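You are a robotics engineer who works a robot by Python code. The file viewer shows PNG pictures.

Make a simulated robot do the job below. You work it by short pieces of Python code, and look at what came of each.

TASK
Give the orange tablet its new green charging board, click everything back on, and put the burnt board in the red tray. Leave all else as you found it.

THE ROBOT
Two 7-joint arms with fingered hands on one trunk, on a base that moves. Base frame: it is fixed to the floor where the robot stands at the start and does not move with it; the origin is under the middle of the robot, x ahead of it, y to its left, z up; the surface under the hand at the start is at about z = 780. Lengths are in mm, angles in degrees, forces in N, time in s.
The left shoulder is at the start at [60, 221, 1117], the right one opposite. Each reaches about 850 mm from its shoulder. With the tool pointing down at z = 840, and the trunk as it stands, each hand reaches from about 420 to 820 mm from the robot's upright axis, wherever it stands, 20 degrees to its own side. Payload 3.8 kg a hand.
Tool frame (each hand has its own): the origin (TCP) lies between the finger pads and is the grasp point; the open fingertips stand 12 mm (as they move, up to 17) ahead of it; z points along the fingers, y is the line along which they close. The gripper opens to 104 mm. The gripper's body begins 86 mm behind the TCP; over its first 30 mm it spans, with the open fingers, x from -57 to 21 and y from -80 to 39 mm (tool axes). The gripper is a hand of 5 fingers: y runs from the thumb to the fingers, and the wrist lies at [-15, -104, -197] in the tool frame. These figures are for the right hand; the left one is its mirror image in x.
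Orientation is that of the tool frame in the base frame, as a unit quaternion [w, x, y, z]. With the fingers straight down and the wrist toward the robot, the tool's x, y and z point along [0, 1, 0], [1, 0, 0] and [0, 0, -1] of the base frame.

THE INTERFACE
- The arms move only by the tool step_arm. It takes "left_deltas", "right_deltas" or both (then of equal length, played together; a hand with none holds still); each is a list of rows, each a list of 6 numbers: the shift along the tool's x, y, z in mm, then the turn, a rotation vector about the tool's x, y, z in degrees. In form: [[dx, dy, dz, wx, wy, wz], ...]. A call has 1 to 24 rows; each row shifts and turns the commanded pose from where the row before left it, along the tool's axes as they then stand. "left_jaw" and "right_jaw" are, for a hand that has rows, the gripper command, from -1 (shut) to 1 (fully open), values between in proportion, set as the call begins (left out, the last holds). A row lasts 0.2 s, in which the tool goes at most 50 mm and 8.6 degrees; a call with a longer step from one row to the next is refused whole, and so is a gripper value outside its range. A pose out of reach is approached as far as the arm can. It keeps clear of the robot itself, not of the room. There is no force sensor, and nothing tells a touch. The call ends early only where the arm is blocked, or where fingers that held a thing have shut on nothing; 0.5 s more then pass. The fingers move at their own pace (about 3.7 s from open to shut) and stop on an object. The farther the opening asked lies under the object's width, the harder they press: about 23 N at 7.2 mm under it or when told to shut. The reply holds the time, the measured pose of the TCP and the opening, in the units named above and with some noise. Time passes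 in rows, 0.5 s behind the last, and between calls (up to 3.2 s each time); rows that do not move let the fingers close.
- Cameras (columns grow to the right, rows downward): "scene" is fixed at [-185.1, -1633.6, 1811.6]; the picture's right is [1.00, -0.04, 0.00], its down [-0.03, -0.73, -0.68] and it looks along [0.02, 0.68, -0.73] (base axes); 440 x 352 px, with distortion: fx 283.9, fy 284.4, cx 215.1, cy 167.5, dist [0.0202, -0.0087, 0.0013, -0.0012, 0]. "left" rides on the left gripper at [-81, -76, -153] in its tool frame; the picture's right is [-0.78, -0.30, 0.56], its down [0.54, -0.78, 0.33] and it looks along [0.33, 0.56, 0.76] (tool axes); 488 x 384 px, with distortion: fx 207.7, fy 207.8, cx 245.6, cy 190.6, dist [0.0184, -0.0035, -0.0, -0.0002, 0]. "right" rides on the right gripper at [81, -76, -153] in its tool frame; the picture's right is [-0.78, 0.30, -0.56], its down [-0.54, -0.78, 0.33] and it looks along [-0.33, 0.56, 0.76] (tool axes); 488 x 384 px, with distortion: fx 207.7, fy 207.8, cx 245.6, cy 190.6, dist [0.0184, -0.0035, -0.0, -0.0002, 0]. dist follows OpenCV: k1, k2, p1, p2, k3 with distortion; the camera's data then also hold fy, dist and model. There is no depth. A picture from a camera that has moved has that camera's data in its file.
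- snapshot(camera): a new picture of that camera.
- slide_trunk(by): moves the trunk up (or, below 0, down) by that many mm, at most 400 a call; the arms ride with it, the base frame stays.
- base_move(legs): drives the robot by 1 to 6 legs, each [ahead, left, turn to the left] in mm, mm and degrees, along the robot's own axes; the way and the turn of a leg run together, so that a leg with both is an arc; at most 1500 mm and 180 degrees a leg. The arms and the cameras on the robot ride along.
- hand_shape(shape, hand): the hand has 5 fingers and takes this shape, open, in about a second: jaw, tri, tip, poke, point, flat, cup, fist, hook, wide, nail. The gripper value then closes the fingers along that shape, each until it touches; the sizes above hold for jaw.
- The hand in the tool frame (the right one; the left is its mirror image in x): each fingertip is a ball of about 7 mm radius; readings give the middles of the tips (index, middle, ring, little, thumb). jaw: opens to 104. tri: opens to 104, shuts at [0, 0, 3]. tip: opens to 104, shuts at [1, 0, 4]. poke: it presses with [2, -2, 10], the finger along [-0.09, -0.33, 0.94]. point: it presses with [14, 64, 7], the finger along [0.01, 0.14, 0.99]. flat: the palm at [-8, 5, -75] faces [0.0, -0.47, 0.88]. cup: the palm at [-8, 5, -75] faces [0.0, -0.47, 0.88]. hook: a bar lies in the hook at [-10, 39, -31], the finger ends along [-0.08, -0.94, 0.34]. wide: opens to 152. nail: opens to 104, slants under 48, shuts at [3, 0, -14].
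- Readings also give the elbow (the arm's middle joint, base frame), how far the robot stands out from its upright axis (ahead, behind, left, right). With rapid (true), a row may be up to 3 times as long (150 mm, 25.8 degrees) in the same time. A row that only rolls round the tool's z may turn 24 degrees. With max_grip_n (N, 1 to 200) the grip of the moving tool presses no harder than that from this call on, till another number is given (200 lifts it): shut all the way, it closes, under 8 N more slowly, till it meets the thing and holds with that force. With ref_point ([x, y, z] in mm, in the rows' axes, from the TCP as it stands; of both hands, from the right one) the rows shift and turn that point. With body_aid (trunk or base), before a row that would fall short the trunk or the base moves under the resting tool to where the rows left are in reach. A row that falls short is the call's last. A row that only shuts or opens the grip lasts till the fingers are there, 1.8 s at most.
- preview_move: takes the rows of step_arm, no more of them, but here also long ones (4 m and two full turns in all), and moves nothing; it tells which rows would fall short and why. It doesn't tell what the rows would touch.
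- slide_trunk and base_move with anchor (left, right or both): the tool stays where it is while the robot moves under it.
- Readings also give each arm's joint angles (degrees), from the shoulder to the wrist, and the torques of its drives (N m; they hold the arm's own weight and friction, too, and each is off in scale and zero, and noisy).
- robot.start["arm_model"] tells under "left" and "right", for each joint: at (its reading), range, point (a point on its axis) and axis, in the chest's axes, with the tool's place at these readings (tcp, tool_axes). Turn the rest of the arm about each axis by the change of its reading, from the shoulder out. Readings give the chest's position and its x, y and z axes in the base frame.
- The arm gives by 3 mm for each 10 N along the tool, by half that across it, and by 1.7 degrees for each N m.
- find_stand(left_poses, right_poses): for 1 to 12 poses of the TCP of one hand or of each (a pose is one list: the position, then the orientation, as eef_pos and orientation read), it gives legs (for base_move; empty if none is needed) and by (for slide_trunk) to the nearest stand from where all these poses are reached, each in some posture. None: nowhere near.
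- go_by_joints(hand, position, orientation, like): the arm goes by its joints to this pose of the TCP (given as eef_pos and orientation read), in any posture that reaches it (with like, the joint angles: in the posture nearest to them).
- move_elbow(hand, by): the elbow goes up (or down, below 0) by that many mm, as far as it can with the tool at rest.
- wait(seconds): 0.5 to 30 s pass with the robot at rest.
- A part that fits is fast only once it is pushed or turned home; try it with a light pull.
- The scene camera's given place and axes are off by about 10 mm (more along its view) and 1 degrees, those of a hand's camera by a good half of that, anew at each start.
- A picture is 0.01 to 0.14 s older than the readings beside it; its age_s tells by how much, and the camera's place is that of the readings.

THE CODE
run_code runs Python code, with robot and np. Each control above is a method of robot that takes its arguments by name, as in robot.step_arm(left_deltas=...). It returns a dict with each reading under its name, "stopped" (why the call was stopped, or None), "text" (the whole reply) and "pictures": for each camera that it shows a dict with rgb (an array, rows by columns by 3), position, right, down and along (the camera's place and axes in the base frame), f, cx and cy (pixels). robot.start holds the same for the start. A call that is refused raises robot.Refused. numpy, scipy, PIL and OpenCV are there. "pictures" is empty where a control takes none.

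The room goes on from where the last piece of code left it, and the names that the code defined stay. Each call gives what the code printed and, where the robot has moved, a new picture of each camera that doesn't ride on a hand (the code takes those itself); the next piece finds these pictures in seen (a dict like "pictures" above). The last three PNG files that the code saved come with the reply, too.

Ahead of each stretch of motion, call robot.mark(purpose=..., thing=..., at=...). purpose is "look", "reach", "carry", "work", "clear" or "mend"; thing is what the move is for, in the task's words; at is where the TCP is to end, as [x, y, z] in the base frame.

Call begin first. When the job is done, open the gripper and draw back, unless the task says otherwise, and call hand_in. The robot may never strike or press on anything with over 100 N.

Request:
begin()

```text
The code runs in /workdir/runs/start0.
time: 0.0
left_eef_pos: [370.8, 410.5, 971.8]
left_orientation: [0.0, 0.707, 0.707, 0.0]
left_finger_gap: 103.6
left_shape: jaw
left_fingertips: [[-5.5, 57.8, 3.2], [10.9, 59.0, 4.1], [28.1, 60.0, 0.2], [42.8, 56.0, -18.8], [0.0, -59.0, 1.6]]
left_joint angles: [-1.5, 46.0, 47.6, 135.2, 63.6, -102.5, 8.7]
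left_joint torques: [3.85, 9.33, 4.83, 2.14, -0.2, 0.87, -0.11]
left_elbow: [41.1, 445.5, 926.6]
right_eef_pos: [595.0, 26.2, 911.6]
right_orientation: [0.001, 0.707, 0.707, 0.0]
right_finger_gap: 103.6
right_shape: jaw
right_fingertips: [[5.9, 58.0, 2.9], [-11.4, 58.8, 3.5], [-27.8, 59.6, 0.6], [-43.0, 57.2, -18.2], [0.3, -59.0, 1.8]]
right_joint angles: [82.7, 15.3, -69.9, 87.3, 38.5, -87.9, 63.3]
right_joint torques: [14.76, -1.54, 6.67, 1.77, -0.95, 0.53, -0.05]
right_elbow: [336.8, -269.0, 1040.4]
trunk travel left (down, up): [-197.0, 259.0]
robot x, y, heading: [-0.3, 2.2, -0.0]
stands out: [672.0, 316.0, 515.0, 343.0]
chest position: [21.3, -0.1, 1123.2]
chest axes: [[0.9845, 0.0, -0.1755], [0.0, 1.0, -0.0001], [0.1755, 0.0001, 0.9845]]
at 0 s; pictures: scene
```

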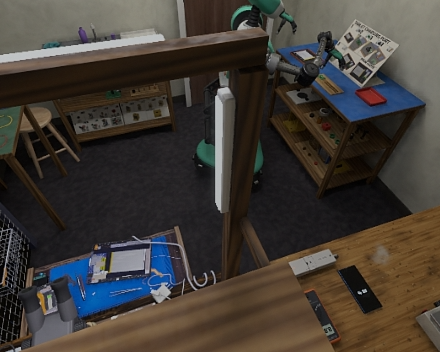

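```python
from PIL import Image
import cv2, json
print(robot.start.keys())
def snap(cam,name=None,scale=2):
    r=robot.snapshot(camera=cam)
    p=r['pictures'][cam]
    im=Image.fromarray(p['rgb'])
    im=im.resize((im.width*scale,im.height*scale),Image.LANCZOS)
    im.save(name or cam+'.png')
    return p
pl=snap('left');pr=snap('right')
ps=snap('scene',scale=3)
for p in (pl,pr,ps): print({k:v for k,v in p.items() if k!='rgb'})
print(robot.start['arm_model'])
```

```text
dict_keys(['stopped', 'text', 'time', 'left_eef_pos', 'left_orientation', 'left_finger_gap', 'left_shape', 'left_fingertips', 'left_joint angles', 'left_joint torques', 'left_elbow', 'right_eef_pos', 'right_orientation', 'right_finger_gap', 'right_shape', 'right_fingertips', 'right_joint angles', 'right_joint torques', 'right_elbow', 'trunk travel left (down, up)', 'robot x, y, heading', 'stands out', 'chest position', 'chest axes', 'pictures', 'arm_model'])
{'position': array([ 294. ,  326.2, 1125.5]), 'right': array([-0.297 , -0.777 , -0.5551]), 'down': array([-0.7774,  0.5343, -0.332 ]), 'along': array([ 0.5545,  0.333 , -0.7627]), 'f': 207.7, 'cx': 245.6, 'cy': 190.6, 'fy': 207.8, 'dist': array([ 0.0184, -0.0035, -0.    , -0.0002,  0.    ]), 'model': 'radial', 'age_s': 0.036}
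{'position': array([ 519.5,  110.5, 1066.7]), 'right': array([ 0.2964, -0.7765,  0.556 ]), 'down': array([-0.7764, -0.5351, -0.3332]), 'along': array([ 0.5563, -0.3329, -0.7615]), 'f': 207.7, 'cx': 245.6, 'cy': 190.6, 'fy': 207.8, 'dist': array([ 0.0184, -0.0035, -0.    , -0.0002,  0.    ]), 'model': 'radial', 'age_s': 0.029}
{'position': array([ -185.1, -1633.6,  1811.6]), 'right': array([ 0.9993, -0.0361,  0.    ]), 'down': array([-0.0265, -0.734 , -0.6786]), 'along': array([ 0.0245,  0.6782, -0.7345]), 'f': 283.9, 'cx': 215.1, 'cy': 167.5, 'fy': 284.4, 'dist': array([ 0.0202, -0.0087,  0.0013, -0.0012,  0.    ]), 'model': 'radial', 'age_s': 0.052}
{'left': {'at': [-1.5, 45.95, 47.55, 135.17, 63.64, -102.51, 8.72], 'range': [[-66.0, 170.0], [-23.0, 147.0], [-147.0, 147.0], [2.0, 144.0], [-164.0, 164.0], [-115.0, 115.0], [-172.0, 172.0]], 'point': [[39.7, 152.0, 0.2], [39.7, 221.0, 0.2], [38.1, 284.0, -60.6], [54.8, 446.1, -187.5], [121.1, 456.3, -101.6], [232.2, 423.3, 88.9], [272.5, 423.2, 51.5]], 'axis': [[0.0, -1.0, -0.0001], [0.9997, 0.0, -0.026], [0.0181, -0.7188, 0.695], [0.7251, -0.4692, -0.5042], [-0.4982, 0.1481, -0.8543], [-0.1041, -0.9884, -0.1106], [-0.7324, 0.0009, 0.6808]], 'slides': [False, False, False, False, False, False, False], 'tcp': [369.6, 408.1, -87.0], 'tool_axes': [[0.0008, 1.0, -0.0005], [0.9845, -0.0007, 0.1752], [0.1752, -0.0006, -0.9845]]}, 'right': {'at': [82.75, 15.31, -69.92, 87.34, 38.46, -87.86, 63.27], 'range': [[-66.0, 170.0], [-23.0, 147.0], [-147.0, 147.0], [2.0, 144.0], [-164.0, 164.0], [-115.0, 115.0], [-172.0, 172.0]], 'point': [[39.7, -152.2, 0.2], [39.7, -221.2, 0.2], [123.5, -244.4, -10.5], [327.7, -271.5, -26.1], [390.5, -186.9, 1.7], [464.9, 12.2, 69.4], [505.2, 12.2, 31.9]], 'axis': [[0.0, -1.0, -0.0001], [-0.126, 0.0001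, -0.992], [0.9568, -0.2641, -0.1215], [0.0284, -0.3313, 0.9431], [0.3335, 0.8926, 0.3035], [0.6083, -0.4497, 0.6541], [0.7322, -0.0001, -0.6811]], 'slides': [False, False, False, False, False, False, False], 'tcp': [602.2, 27.1, -106.6], 'tool_axes': [[0.0, 1.0, -0.0002], [0.9846, 0.0, 0.1749], [0.1749, -0.0002, -0.9846]]}}
at 0 s; pictures: left.png, right.png, scene.png
```

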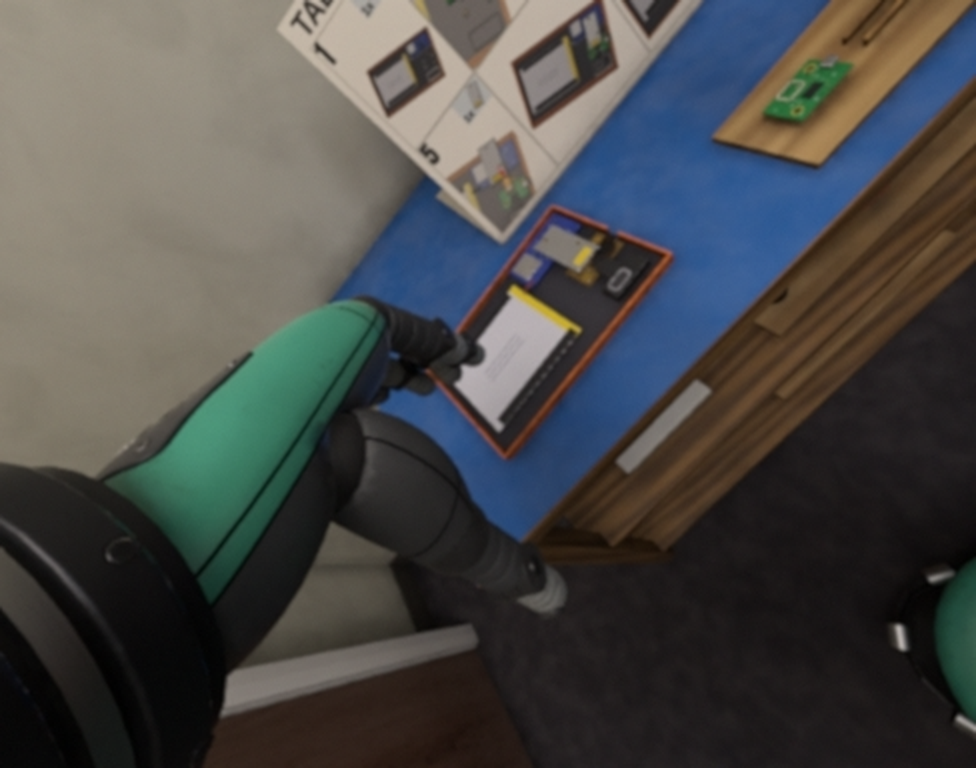

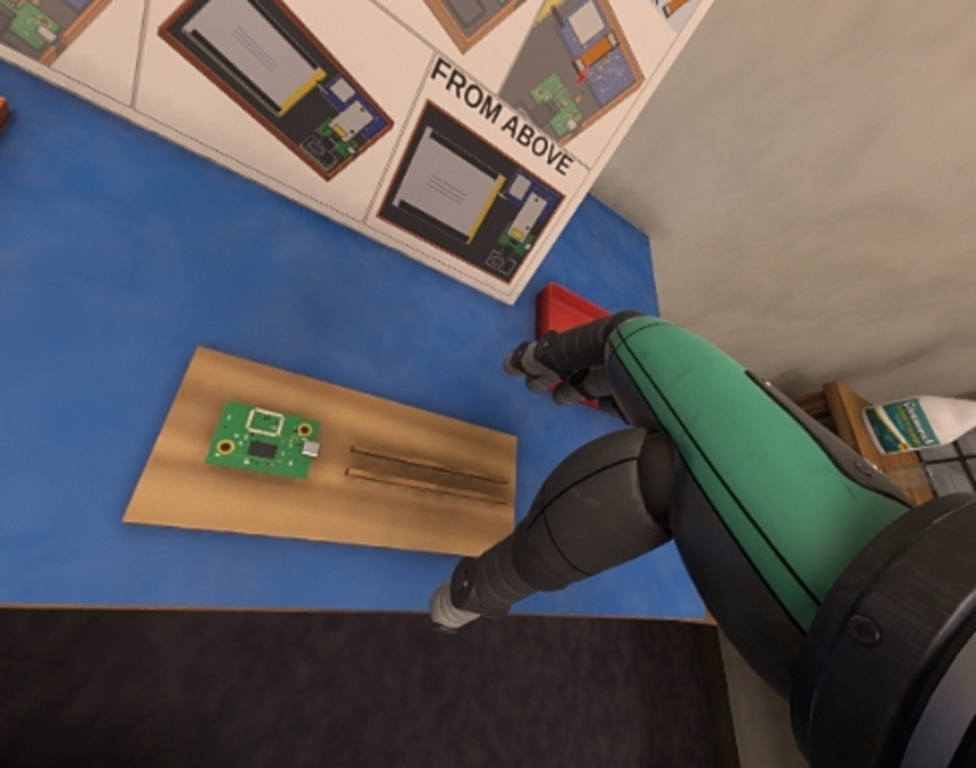

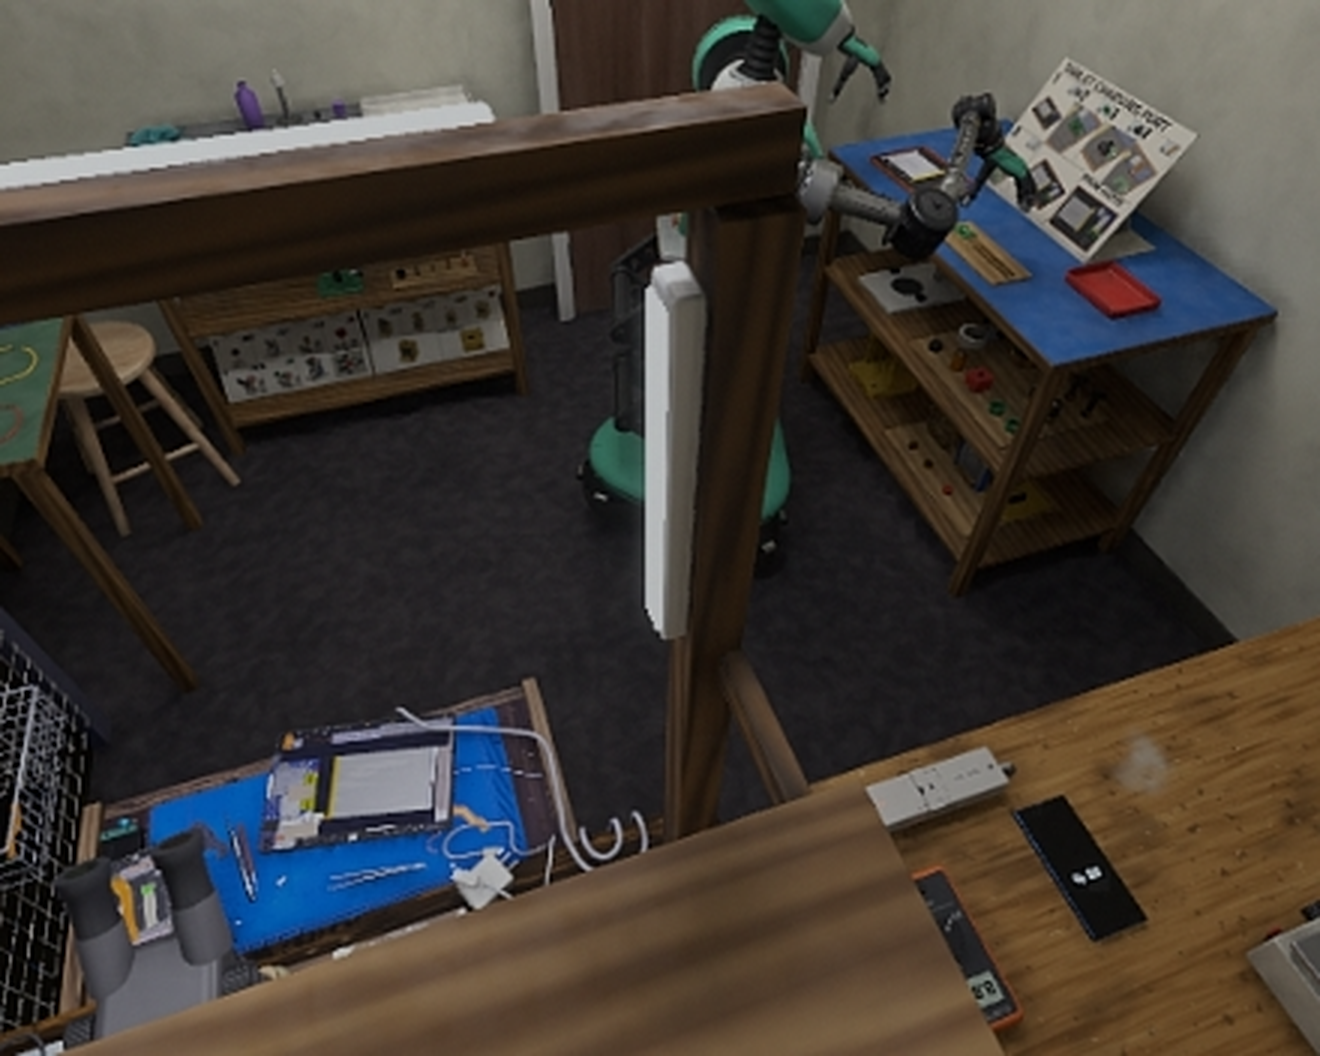

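```python
from scipy.spatial.transform import Rotation as Rot
def Kd(p):
    return np.array([[p['f'],0,p['cx']],[0,p['fy'],p['cy']],[0,0,1.]]),np.array(p['dist'],float)
def Rc(p): return np.array([p['right'],p['down'],p['along']])
def proj(p,P):
    P=np.asarray(P,float); sh=P.shape[:-1]
    Q=(P.reshape(-1,3)-p['position'])@Rc(p).T
    x=Q[:,0]/Q[:,2];y=Q[:,1]/Q[:,2]
    k1,k2,p1,p2,k3=p['dist'];r2=np.minimum(x*x+y*y,4)
    d=1+k1*r2+k2*r2*r2
    xd=x*d+2*p1*x*y+p2*(r2+2*x*x);yd=y*d+p1*(r2+2*y*y)+2*p2*x*y
    o=np.stack([xd*p['f']+p['cx'],yd*p['fy']+p['cy']],-1)
    o[Q[:,2]<=0]=-1000
    return o.reshape(sh+(2,))
def ray(p,uv):
    K,d=Kd(p)
    n=cv2.undistortPoints(np.array([[uv]],float),K,d)[0,0]
    v=Rc(p).T@np.array([n[0],n[1],1]);return v/np.linalg.norm(v)
def back(p,uv,z):
    v=ray(p,uv);return p['position']+v*(z-p['position'][2])/v[2]
def tri(obs):
    A=np.zeros((3,3));b=np.zeros(3)
    for p,uv in obs:
        v=ray(p,uv);M=np.eye(3)-np.outer(v,v);A+=M;b+=M@p['position']
    X=np.linalg.solve(A,b)
    return X,[np.round(proj(p,X)-uv,1) for p,uv in obs]
def stack(cam,n=6):
    ps=[robot.snapshot(camera=cam)['pictures'][cam] for i in range(n)]
    p=dict(ps[-1]);p['rgb']=np.mean([q['rgb'].astype(np.float32) for q in ps],0)
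    for k in ('position','right','down','along'): p[k]=np.mean([q[k] for q in ps],0)
    return p
def save(a,name): Image.fromarray(np.clip(a,0,255).astype(np.uint8)).save(name)
def crop(p,box,s,name,gam=1.0):
    x0,y0,x1,y1=box
    a=p['rgb'][y0:y1,x0:x1].astype(np.float32)
    a=255*(a/255)**gam
    save(cv2.resize(a,None,fx=s,fy=s,interpolation=cv2.INTER_CUBIC),name)
def ortho(p,xr,yr,z,s,name=None,gam=1.0,grid=10):
    # up = +x, left = +y
    xs=np.arange(xr[1],xr[0],-1/s);ys=np.arange(yr[1],yr[0],-1/s)
    X,Y=np.meshgrid(xs,ys,indexing='ij')
    uv=proj(p,np.stack([X,Y,np.full_like(X,z)],-1)).astype(np.float32)
    a=cv2.remap(p['rgb'].astype(np.float32),uv[...,0],uv[...,1],cv2.INTER_CUBIC)
    a=np.ascontiguousarray((255*(np.clip(a,0,255)/255)**gam).astype(np.uint8))
    if grid:
        for x in np.arange(np.ceil(xr[0]/grid)*grid,xr[1],grid):
            r=int((xr[1]-x)*s);cv2.line(a,(0,r),(8,r),(255,255,0),1);cv2.putText(a,str(int(x)),(10,r+4),0,0.38,(255,255,0))
        for y in np.arange(np.ceil(yr[0]/grid)*grid,yr[1],grid):
            c=int((yr[1]-y)*s);cv2.line(a,(c,0),(c,8),(255,255,0),1);cv2.putText(a,str(int(y)),(c-12,20),0,0.38,(255,255,0))
    if name: save(a,name)
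    return a
L0=stack('left');R0=stack('right');S0=stack('scene')
crop(S0,(320,10,410,100),10,'a.png')
ortho(L0,(440,720),(200,560),788,3,'b.png',0.7,20)
crop(R0,(0,0,360,160),4,'c.png')
print(robot.snapshot(camera='left').keys())
```

```text
dict_keys(['stopped', 'text', 'taken', 'pictures'])
at 0 s; pictures: a.png, b.png, c.png
```

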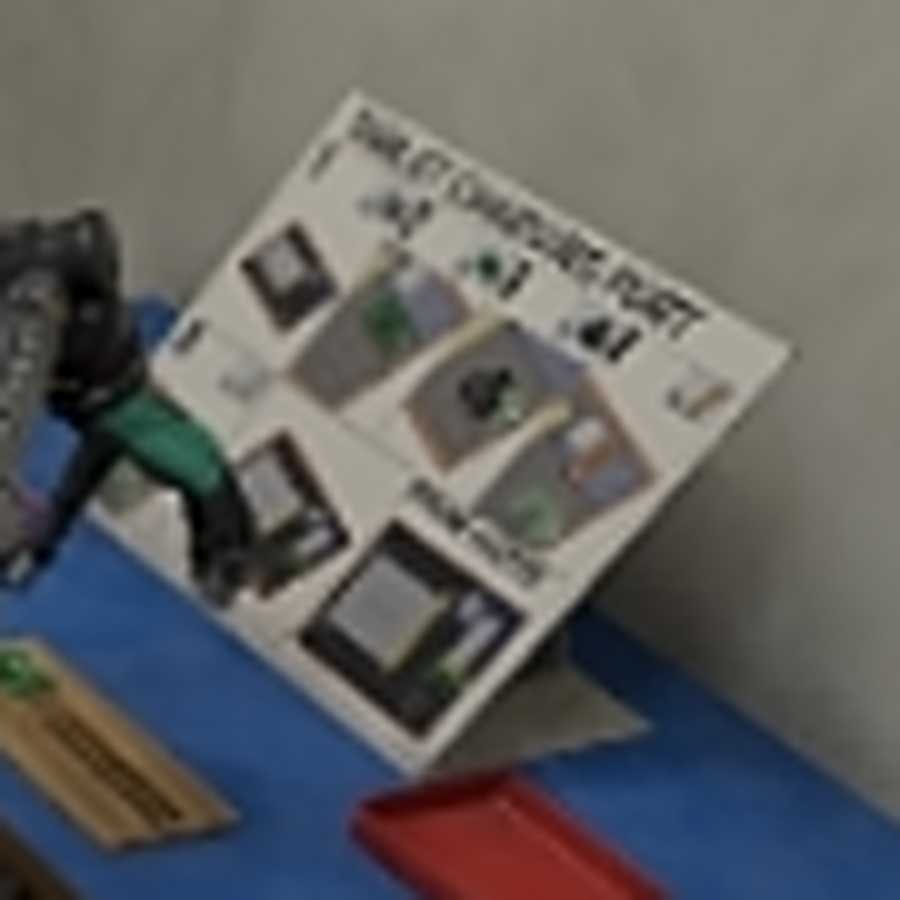

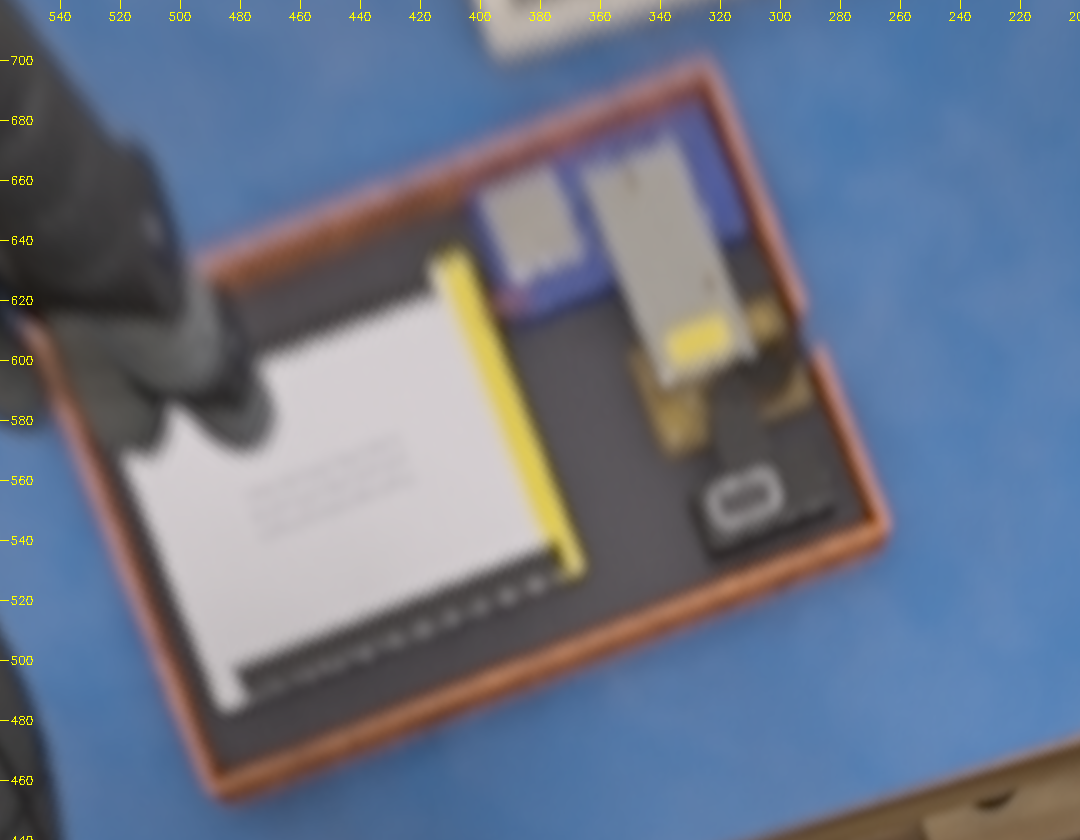

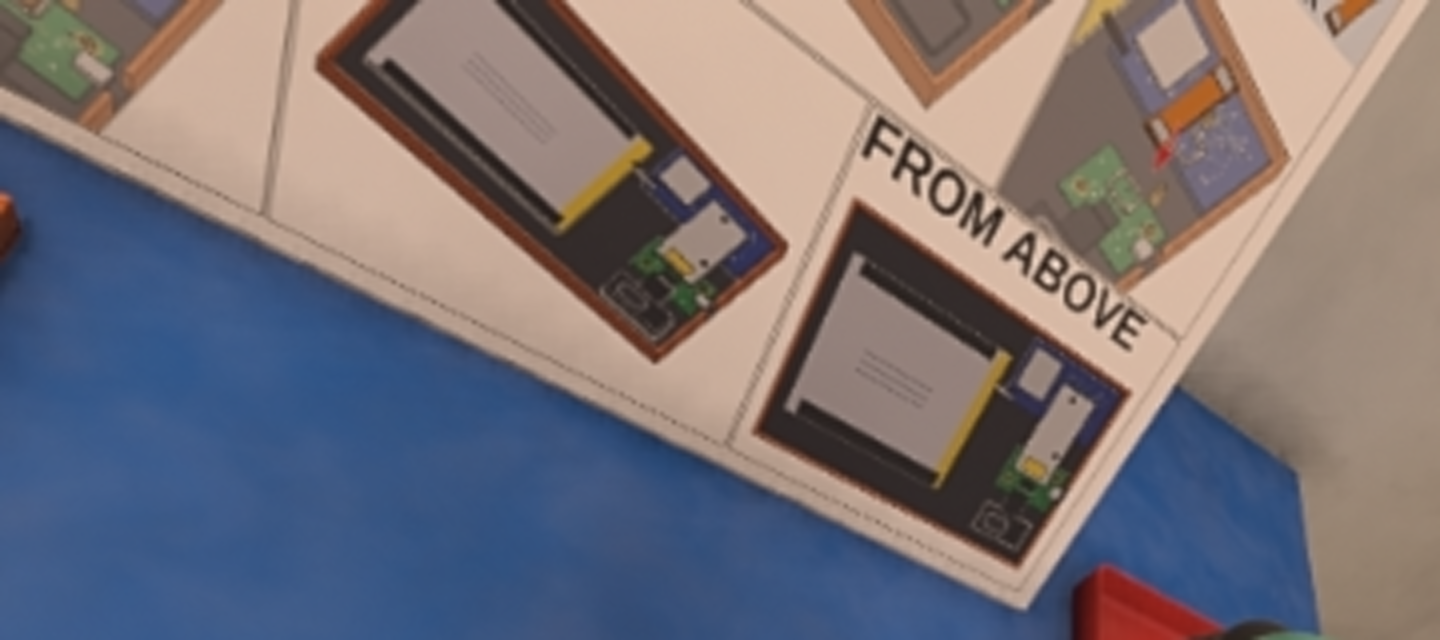

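```python
gBL=back(L0,(251,120.5),782);gBR=back(R0,(256.5,152),782)
print(gBL,gBR)
print(tri([(L0,(138.7,14.5)),(S0,(355.2,18.6))]))
print(tri([(R0,(256.5,152)),(S0,(361.2,87.3))]))
print('tray',[back(S0,(u/3,v/3),800).round() for u,v in [(1067,274),(1117,261),(1161,299),(1113,314)]], back(R0,(276,141.5),800))
print('plate', tri([(L0,(356,69)),(R0,(98.5,173))]),tri([(L0,(410,82)),(R0,(61,260))]))
print('table',[back(S0,(u/3,v/3),780).round() for u,v in [(832,150),(1055,364),(1277,314)]],back(L0,(262,271),780),back(R0,(0,302),780),back(R0,(353,310),780))
ortho(R0,(500,720),(-200,140),788,3,'a.png',0.8,20)
ortho(R0,(540,640),(0,110),792,9,'b.png',0.8,10)
crop(L0,(130,0,360,130),5,'c.png')
```

```text
[711.40880487 394.83688706 782.        ] [823.51552433  -5.97169578 782.        ]
(array([ 871.66284457,  447.84551833, 1044.89441224]), [array([-3.6, -2.4]), array([-0.3,  1.1])])
(array([832.20534262,  -7.00200657, 784.86245738]), [array([ 2.3, -3.2]), array([-1.2,  0.8])])
tray [array([775., -67., 800.]), array([902., -21., 800.]), array([ 933., -167.,  800.]), array([ 813., -215.,  800.])] [866.54699398 -31.42699386 800.        ]
plate (array([622.87979703, 175.1507445 , 789.40650948]), [array([1. , 0.2]), array([-0.2, -1.5])]) (array([528.68260013, 146.19529838, 791.45644062]), [array([ 1.1, -0.1]), array([-0.3, -1.4])])
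table [array([392., 574., 780.]), array([ 655., -345.,  780.]), array([1168., -200.,  780.])] [379.45363924 502.90120051 780.        ] [484.21024923 162.23900954 780.        ] [ 634.05051518 -335.02620512  780.        ]
at 0 s; pictures: a.png, b.png, c.png
```

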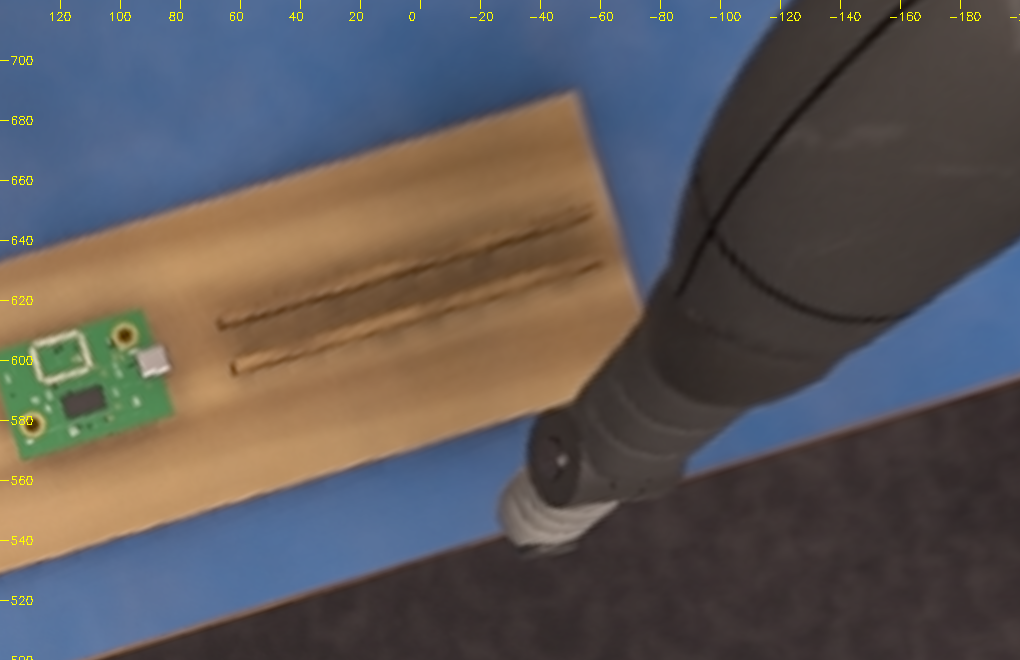

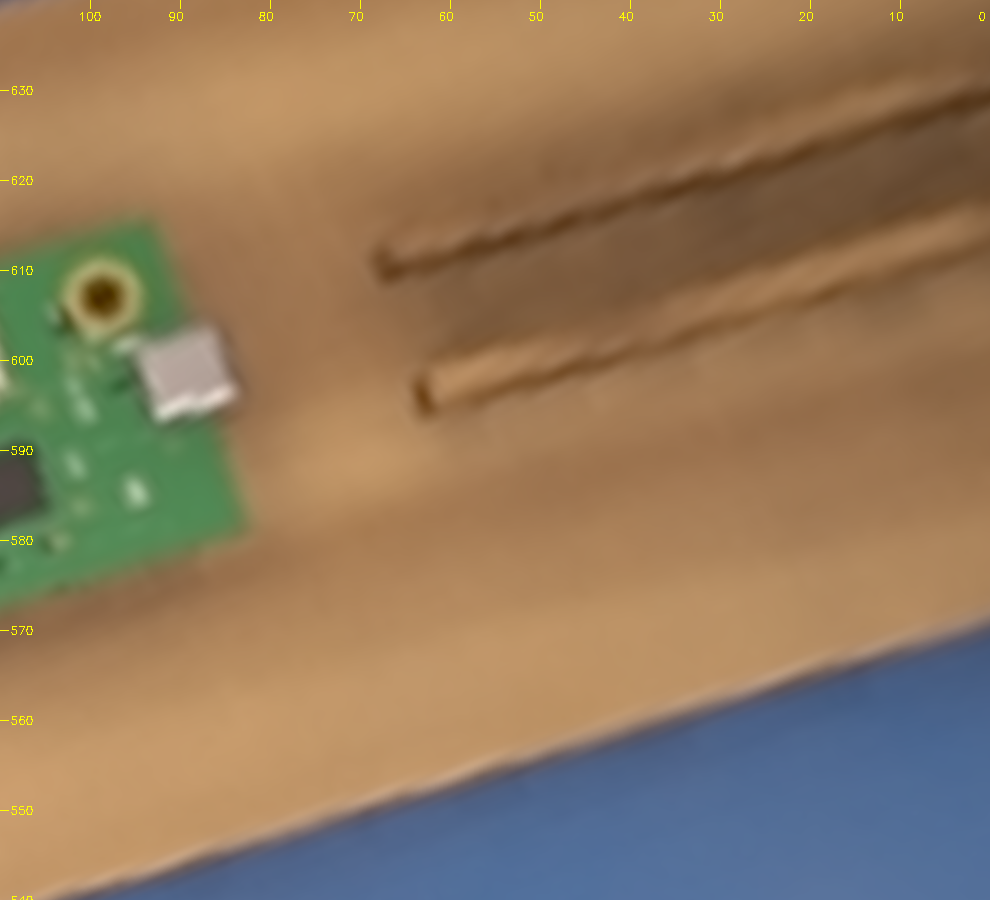

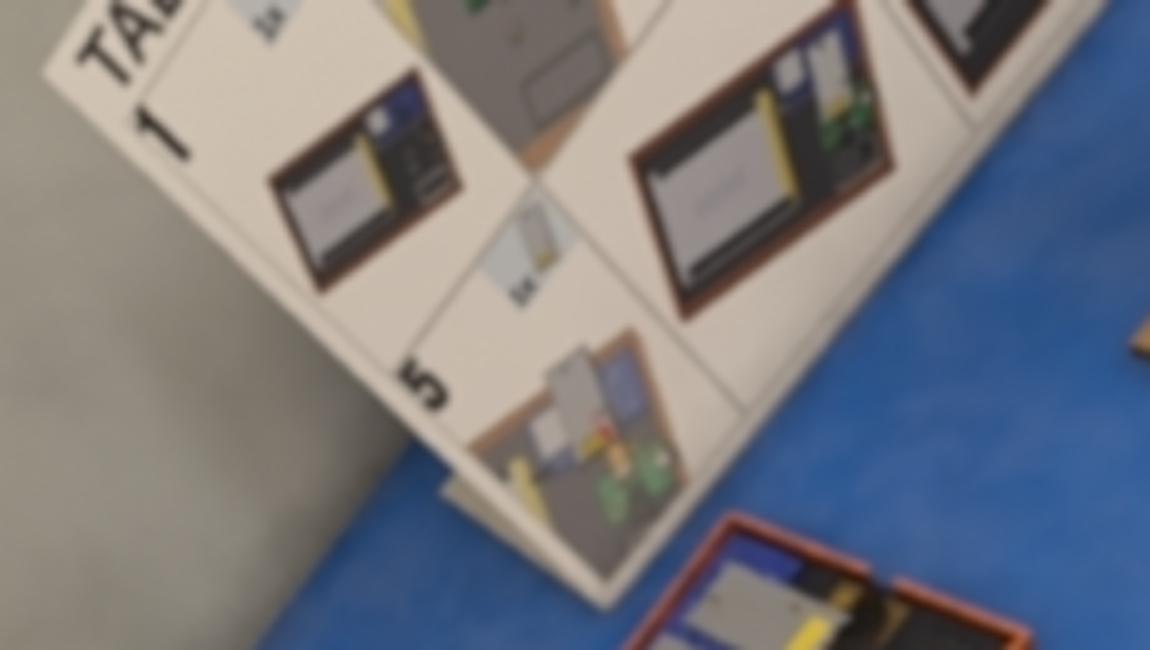

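```python
for n,(u,v),z in [('doorframe',(565,320),0),('wall r',(850,235),0),('base L',(578,470),60),('base R',(790,470),150),('base R2',(787,515),40),('leg FR',(958,595),0),('leg FL',(812,380),0),('shelf leg',(522,393),0)]:
    print(n,back(S0,(u/3,v/3),z).round())
print('door',back(L0,(236,318),0).round(), 'base',back(L0,(470,287),50).round(),back(L0,(448,318),50).round(),'leg',back(L0,(334,274),0).round())
def Ryaw(yaw):
    return Rot.from_euler('z',yaw,degrees=True).as_matrix()@np.array([[0,1,0],[1,0,0],[0,0,-1.]])
def quat(R):
    q=Rot.from_matrix(R).as_quat();return [q[3],q[0],q[1],q[2]]
def Rq(q): return Rot.from_quat([q[1],q[2],q[3],q[0]]).as_matrix()
poses=[[632,337,790]+quat(Ryaw(111.7)),[595,318,790]+quat(Ryaw(21.7)),[590,110,790]+quat(Ryaw(17)),[840,-110,790]+quat(Ryaw(-10))]
print(robot.find_stand(right_poses=[[float(x) for x in p] for p in poses])['text'])
Rt0=Rq(robot.start['right_orientation']);T0=np.array(robot.start['right_eef_pos'])
camt=Rt0.T@(R0['position']-T0);camR=Rc(R0)@Rt0
print(camt,camR)
def vcam(T,R):
    p=dict(R0);p['position']=np.array(T)+R@camt;M=camR@R.T;p['right'],p['down'],p['along']=M;return p
gTL=np.array([871,447,1045.]);gTR=gTL+gBR-gBL
for T,y in [((609,433,912),17),((605,300,912),11),((605,230,912),8)]:
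    print(proj(vcam(T,Ryaw(y)),[gBL,gBR,gTL,gTR,[600,320,790]]).round().tolist())
```

```text
doorframe [-382.  944.    0.]
wall r [ 762. 1488.    0.]
base L [-317.  119.   60.]
base R [273.   8. 150.]
base R2 [268. -59.  40.]
leg FR [ 685. -320.    0.]
leg FL [452. 575.   0.]
shelf leg [-511.  542.    0.]
door [ 407. 1158.    0.] base [212. 148.  50.] [151. 262.  50.] leg [412. 543.   0.]
legs: [[150.0, 225.0, 0.0]]
by: -100.0
[  84.08046272  -75.28046272 -155.32571494] [[-0.77728535  0.29718535 -0.55448135]
 [-0.53462895 -0.77687105  0.33285803]
 [-0.33182203  0.55522203  0.76275618]]
[[250.0, 219.0], [386.0, 311.0], [415.0, 46.0], [535.0, 224.0], [248.0, 310.0]]
[[189.0, 157.0], [349.0, 252.0], [332.0, -85.0], [484.0, 142.0], [183.0, 243.0]]
[[146.0, 125.0], [328.0, 226.0], [273.0, -177.0], [459.0, 101.0], [136.0, 211.0]]
at 0 s; pictures: scene
```

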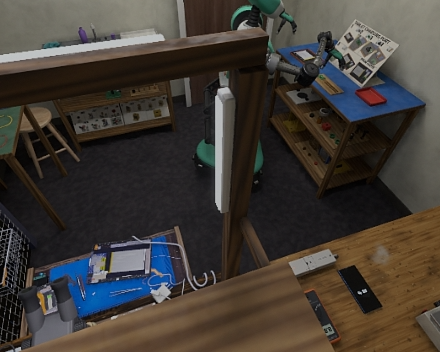

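```python
robot.mark(purpose="reach",thing="orange tablet",at=[609,433,912])
def show(r,h='right'):
    global st
    st=r
    R=Rq(r[h+'_orientation'])
    print('t',r['time'],'stop',r['stopped'],'pos',r[h+'_eef_pos'],'yaw %.2f'%np.degrees(np.arctan2(R[1,1],R[0,1])),'z',R[:,2].round(4),'gap',r[h+'_finger_gap'],'base',r['robot x, y, heading'])
    print('   q',r[h+'_joint angles'],'tau',r[h+'_joint torques'])
r=robot.base_move(legs=[[52,142,11]]);show(r)
R1=stack('right');L1=stack('left');R1['st']=r
crop(R1,(0,0,488,384),2.5,'a.png')
ortho(R1,(510,710),(240,420),790,5,'b.png',0.7,10)
```

```text
t 1.8 stop None pos [619.9, 283.0, 912.7] yaw 10.71 z [-0.0013 -0.0015 -1.    ] gap 103.6 base [43.6, 143.0, 10.8]
   q [82.8, 15.3, -69.9, 87.3, 38.5, -87.9, 63.3] tau [14.68, -1.22, 6.56, 1.78, -0.94, 0.35, -0.02]
at 2 s; pictures: scene, a.png, b.png
```

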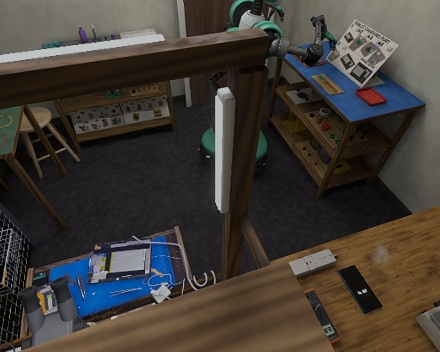

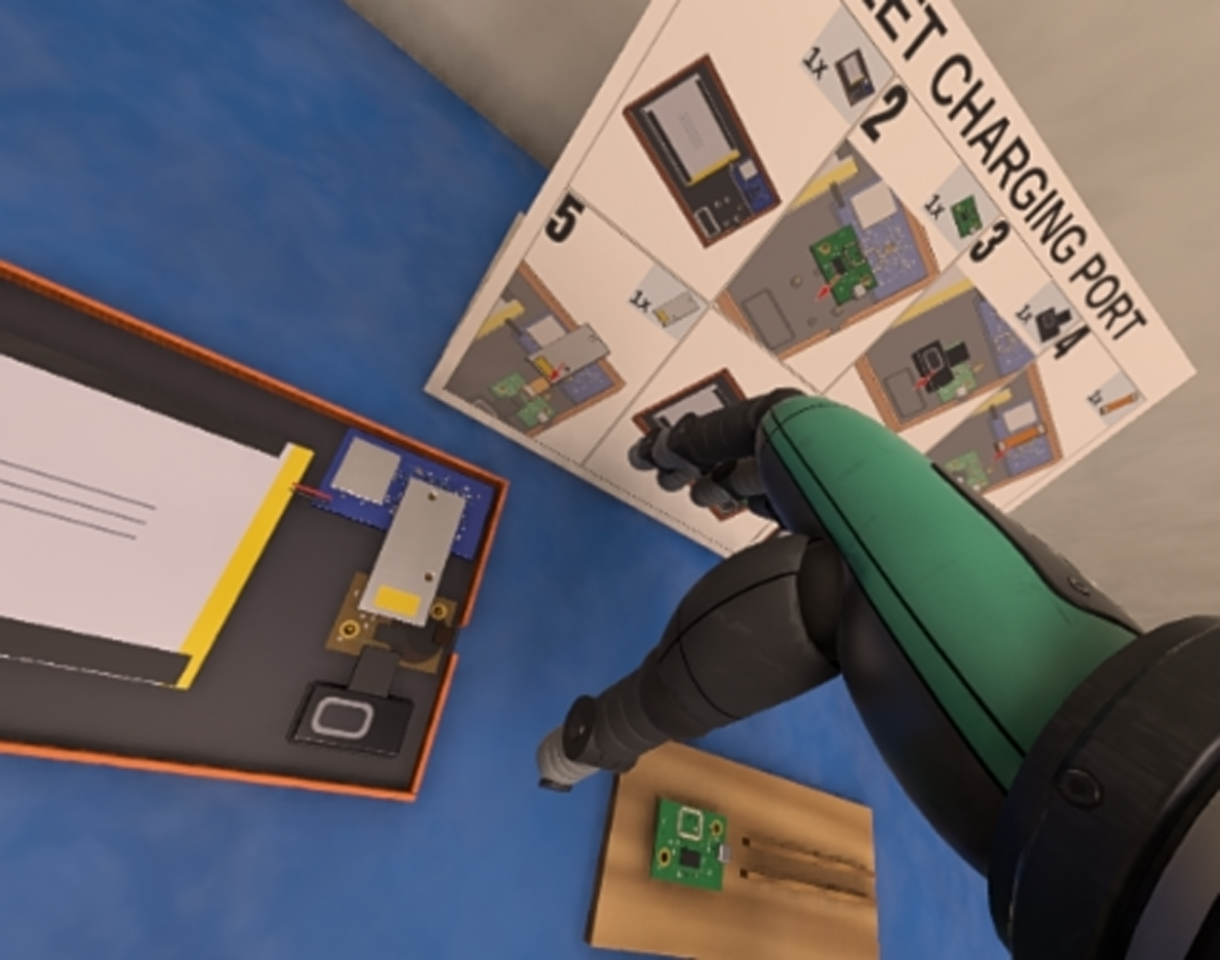

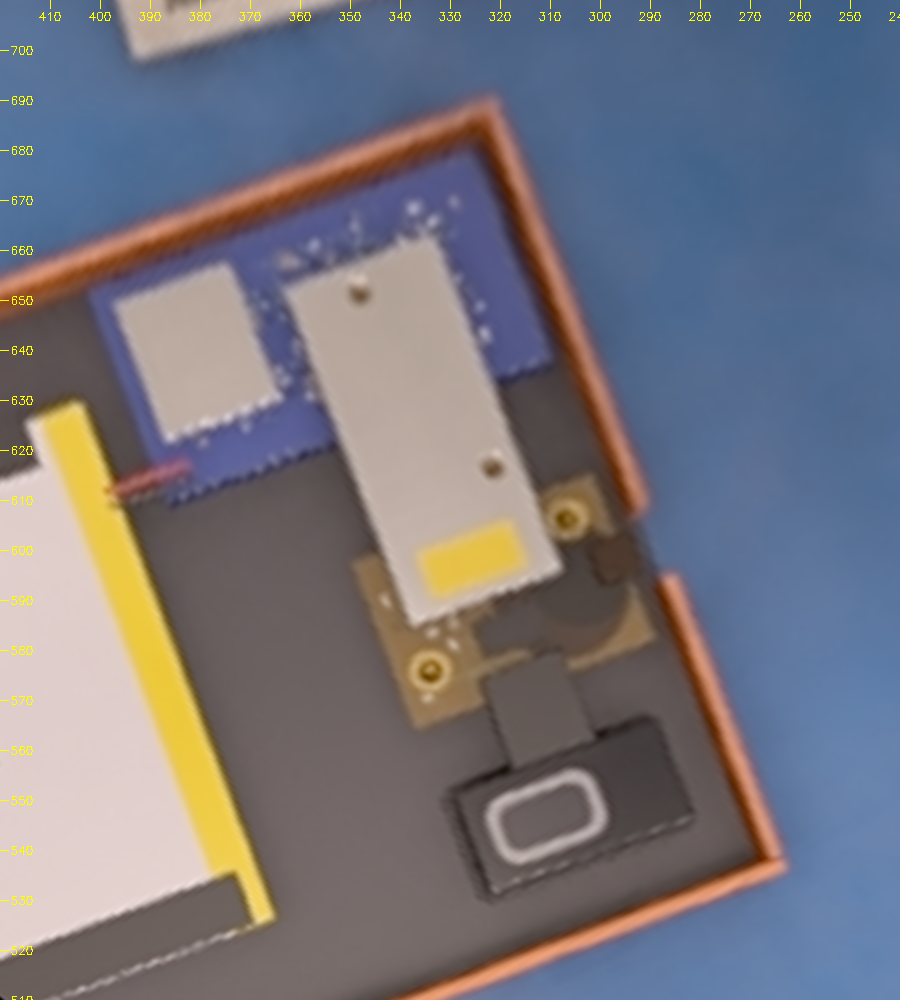

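```python
def guide(p,name,s=3.2):
    src=np.float32([[0,0],[420*s,0],[420*s,297*s],[0,297*s]])
    return src
K,d=Kd(R1)
und=cv2.undistort(R1['rgb'],K,d)
r=robot.base_move(legs=[[21,89,6.2]]);show(r)
R2=stack('right');L2=stack('left');R2['st']=r
crop(R2,(0,0,488,384),2.5,'a.png')
crop(R1,(240,10,470,200),6,'b.png')
ortho(R2,(510,710),(240,420),790,5,'c.png',0.7,10)
```

```text
t 3.5 stop None pos [601.2, 435.3, 912.7] yaw 16.99 z [-0.0012 -0.0016 -1.    ] gap 103.6 base [35.5, 236.8, 16.9]
   q [82.8, 15.3, -69.9, 87.3, 38.5, -87.9, 63.3] tau [15.17, -0.7, 6.55, 1.63, -1.05, 0.53, 0.06]
at 4 s; pictures: scene, a.png, b.png, c.png
```

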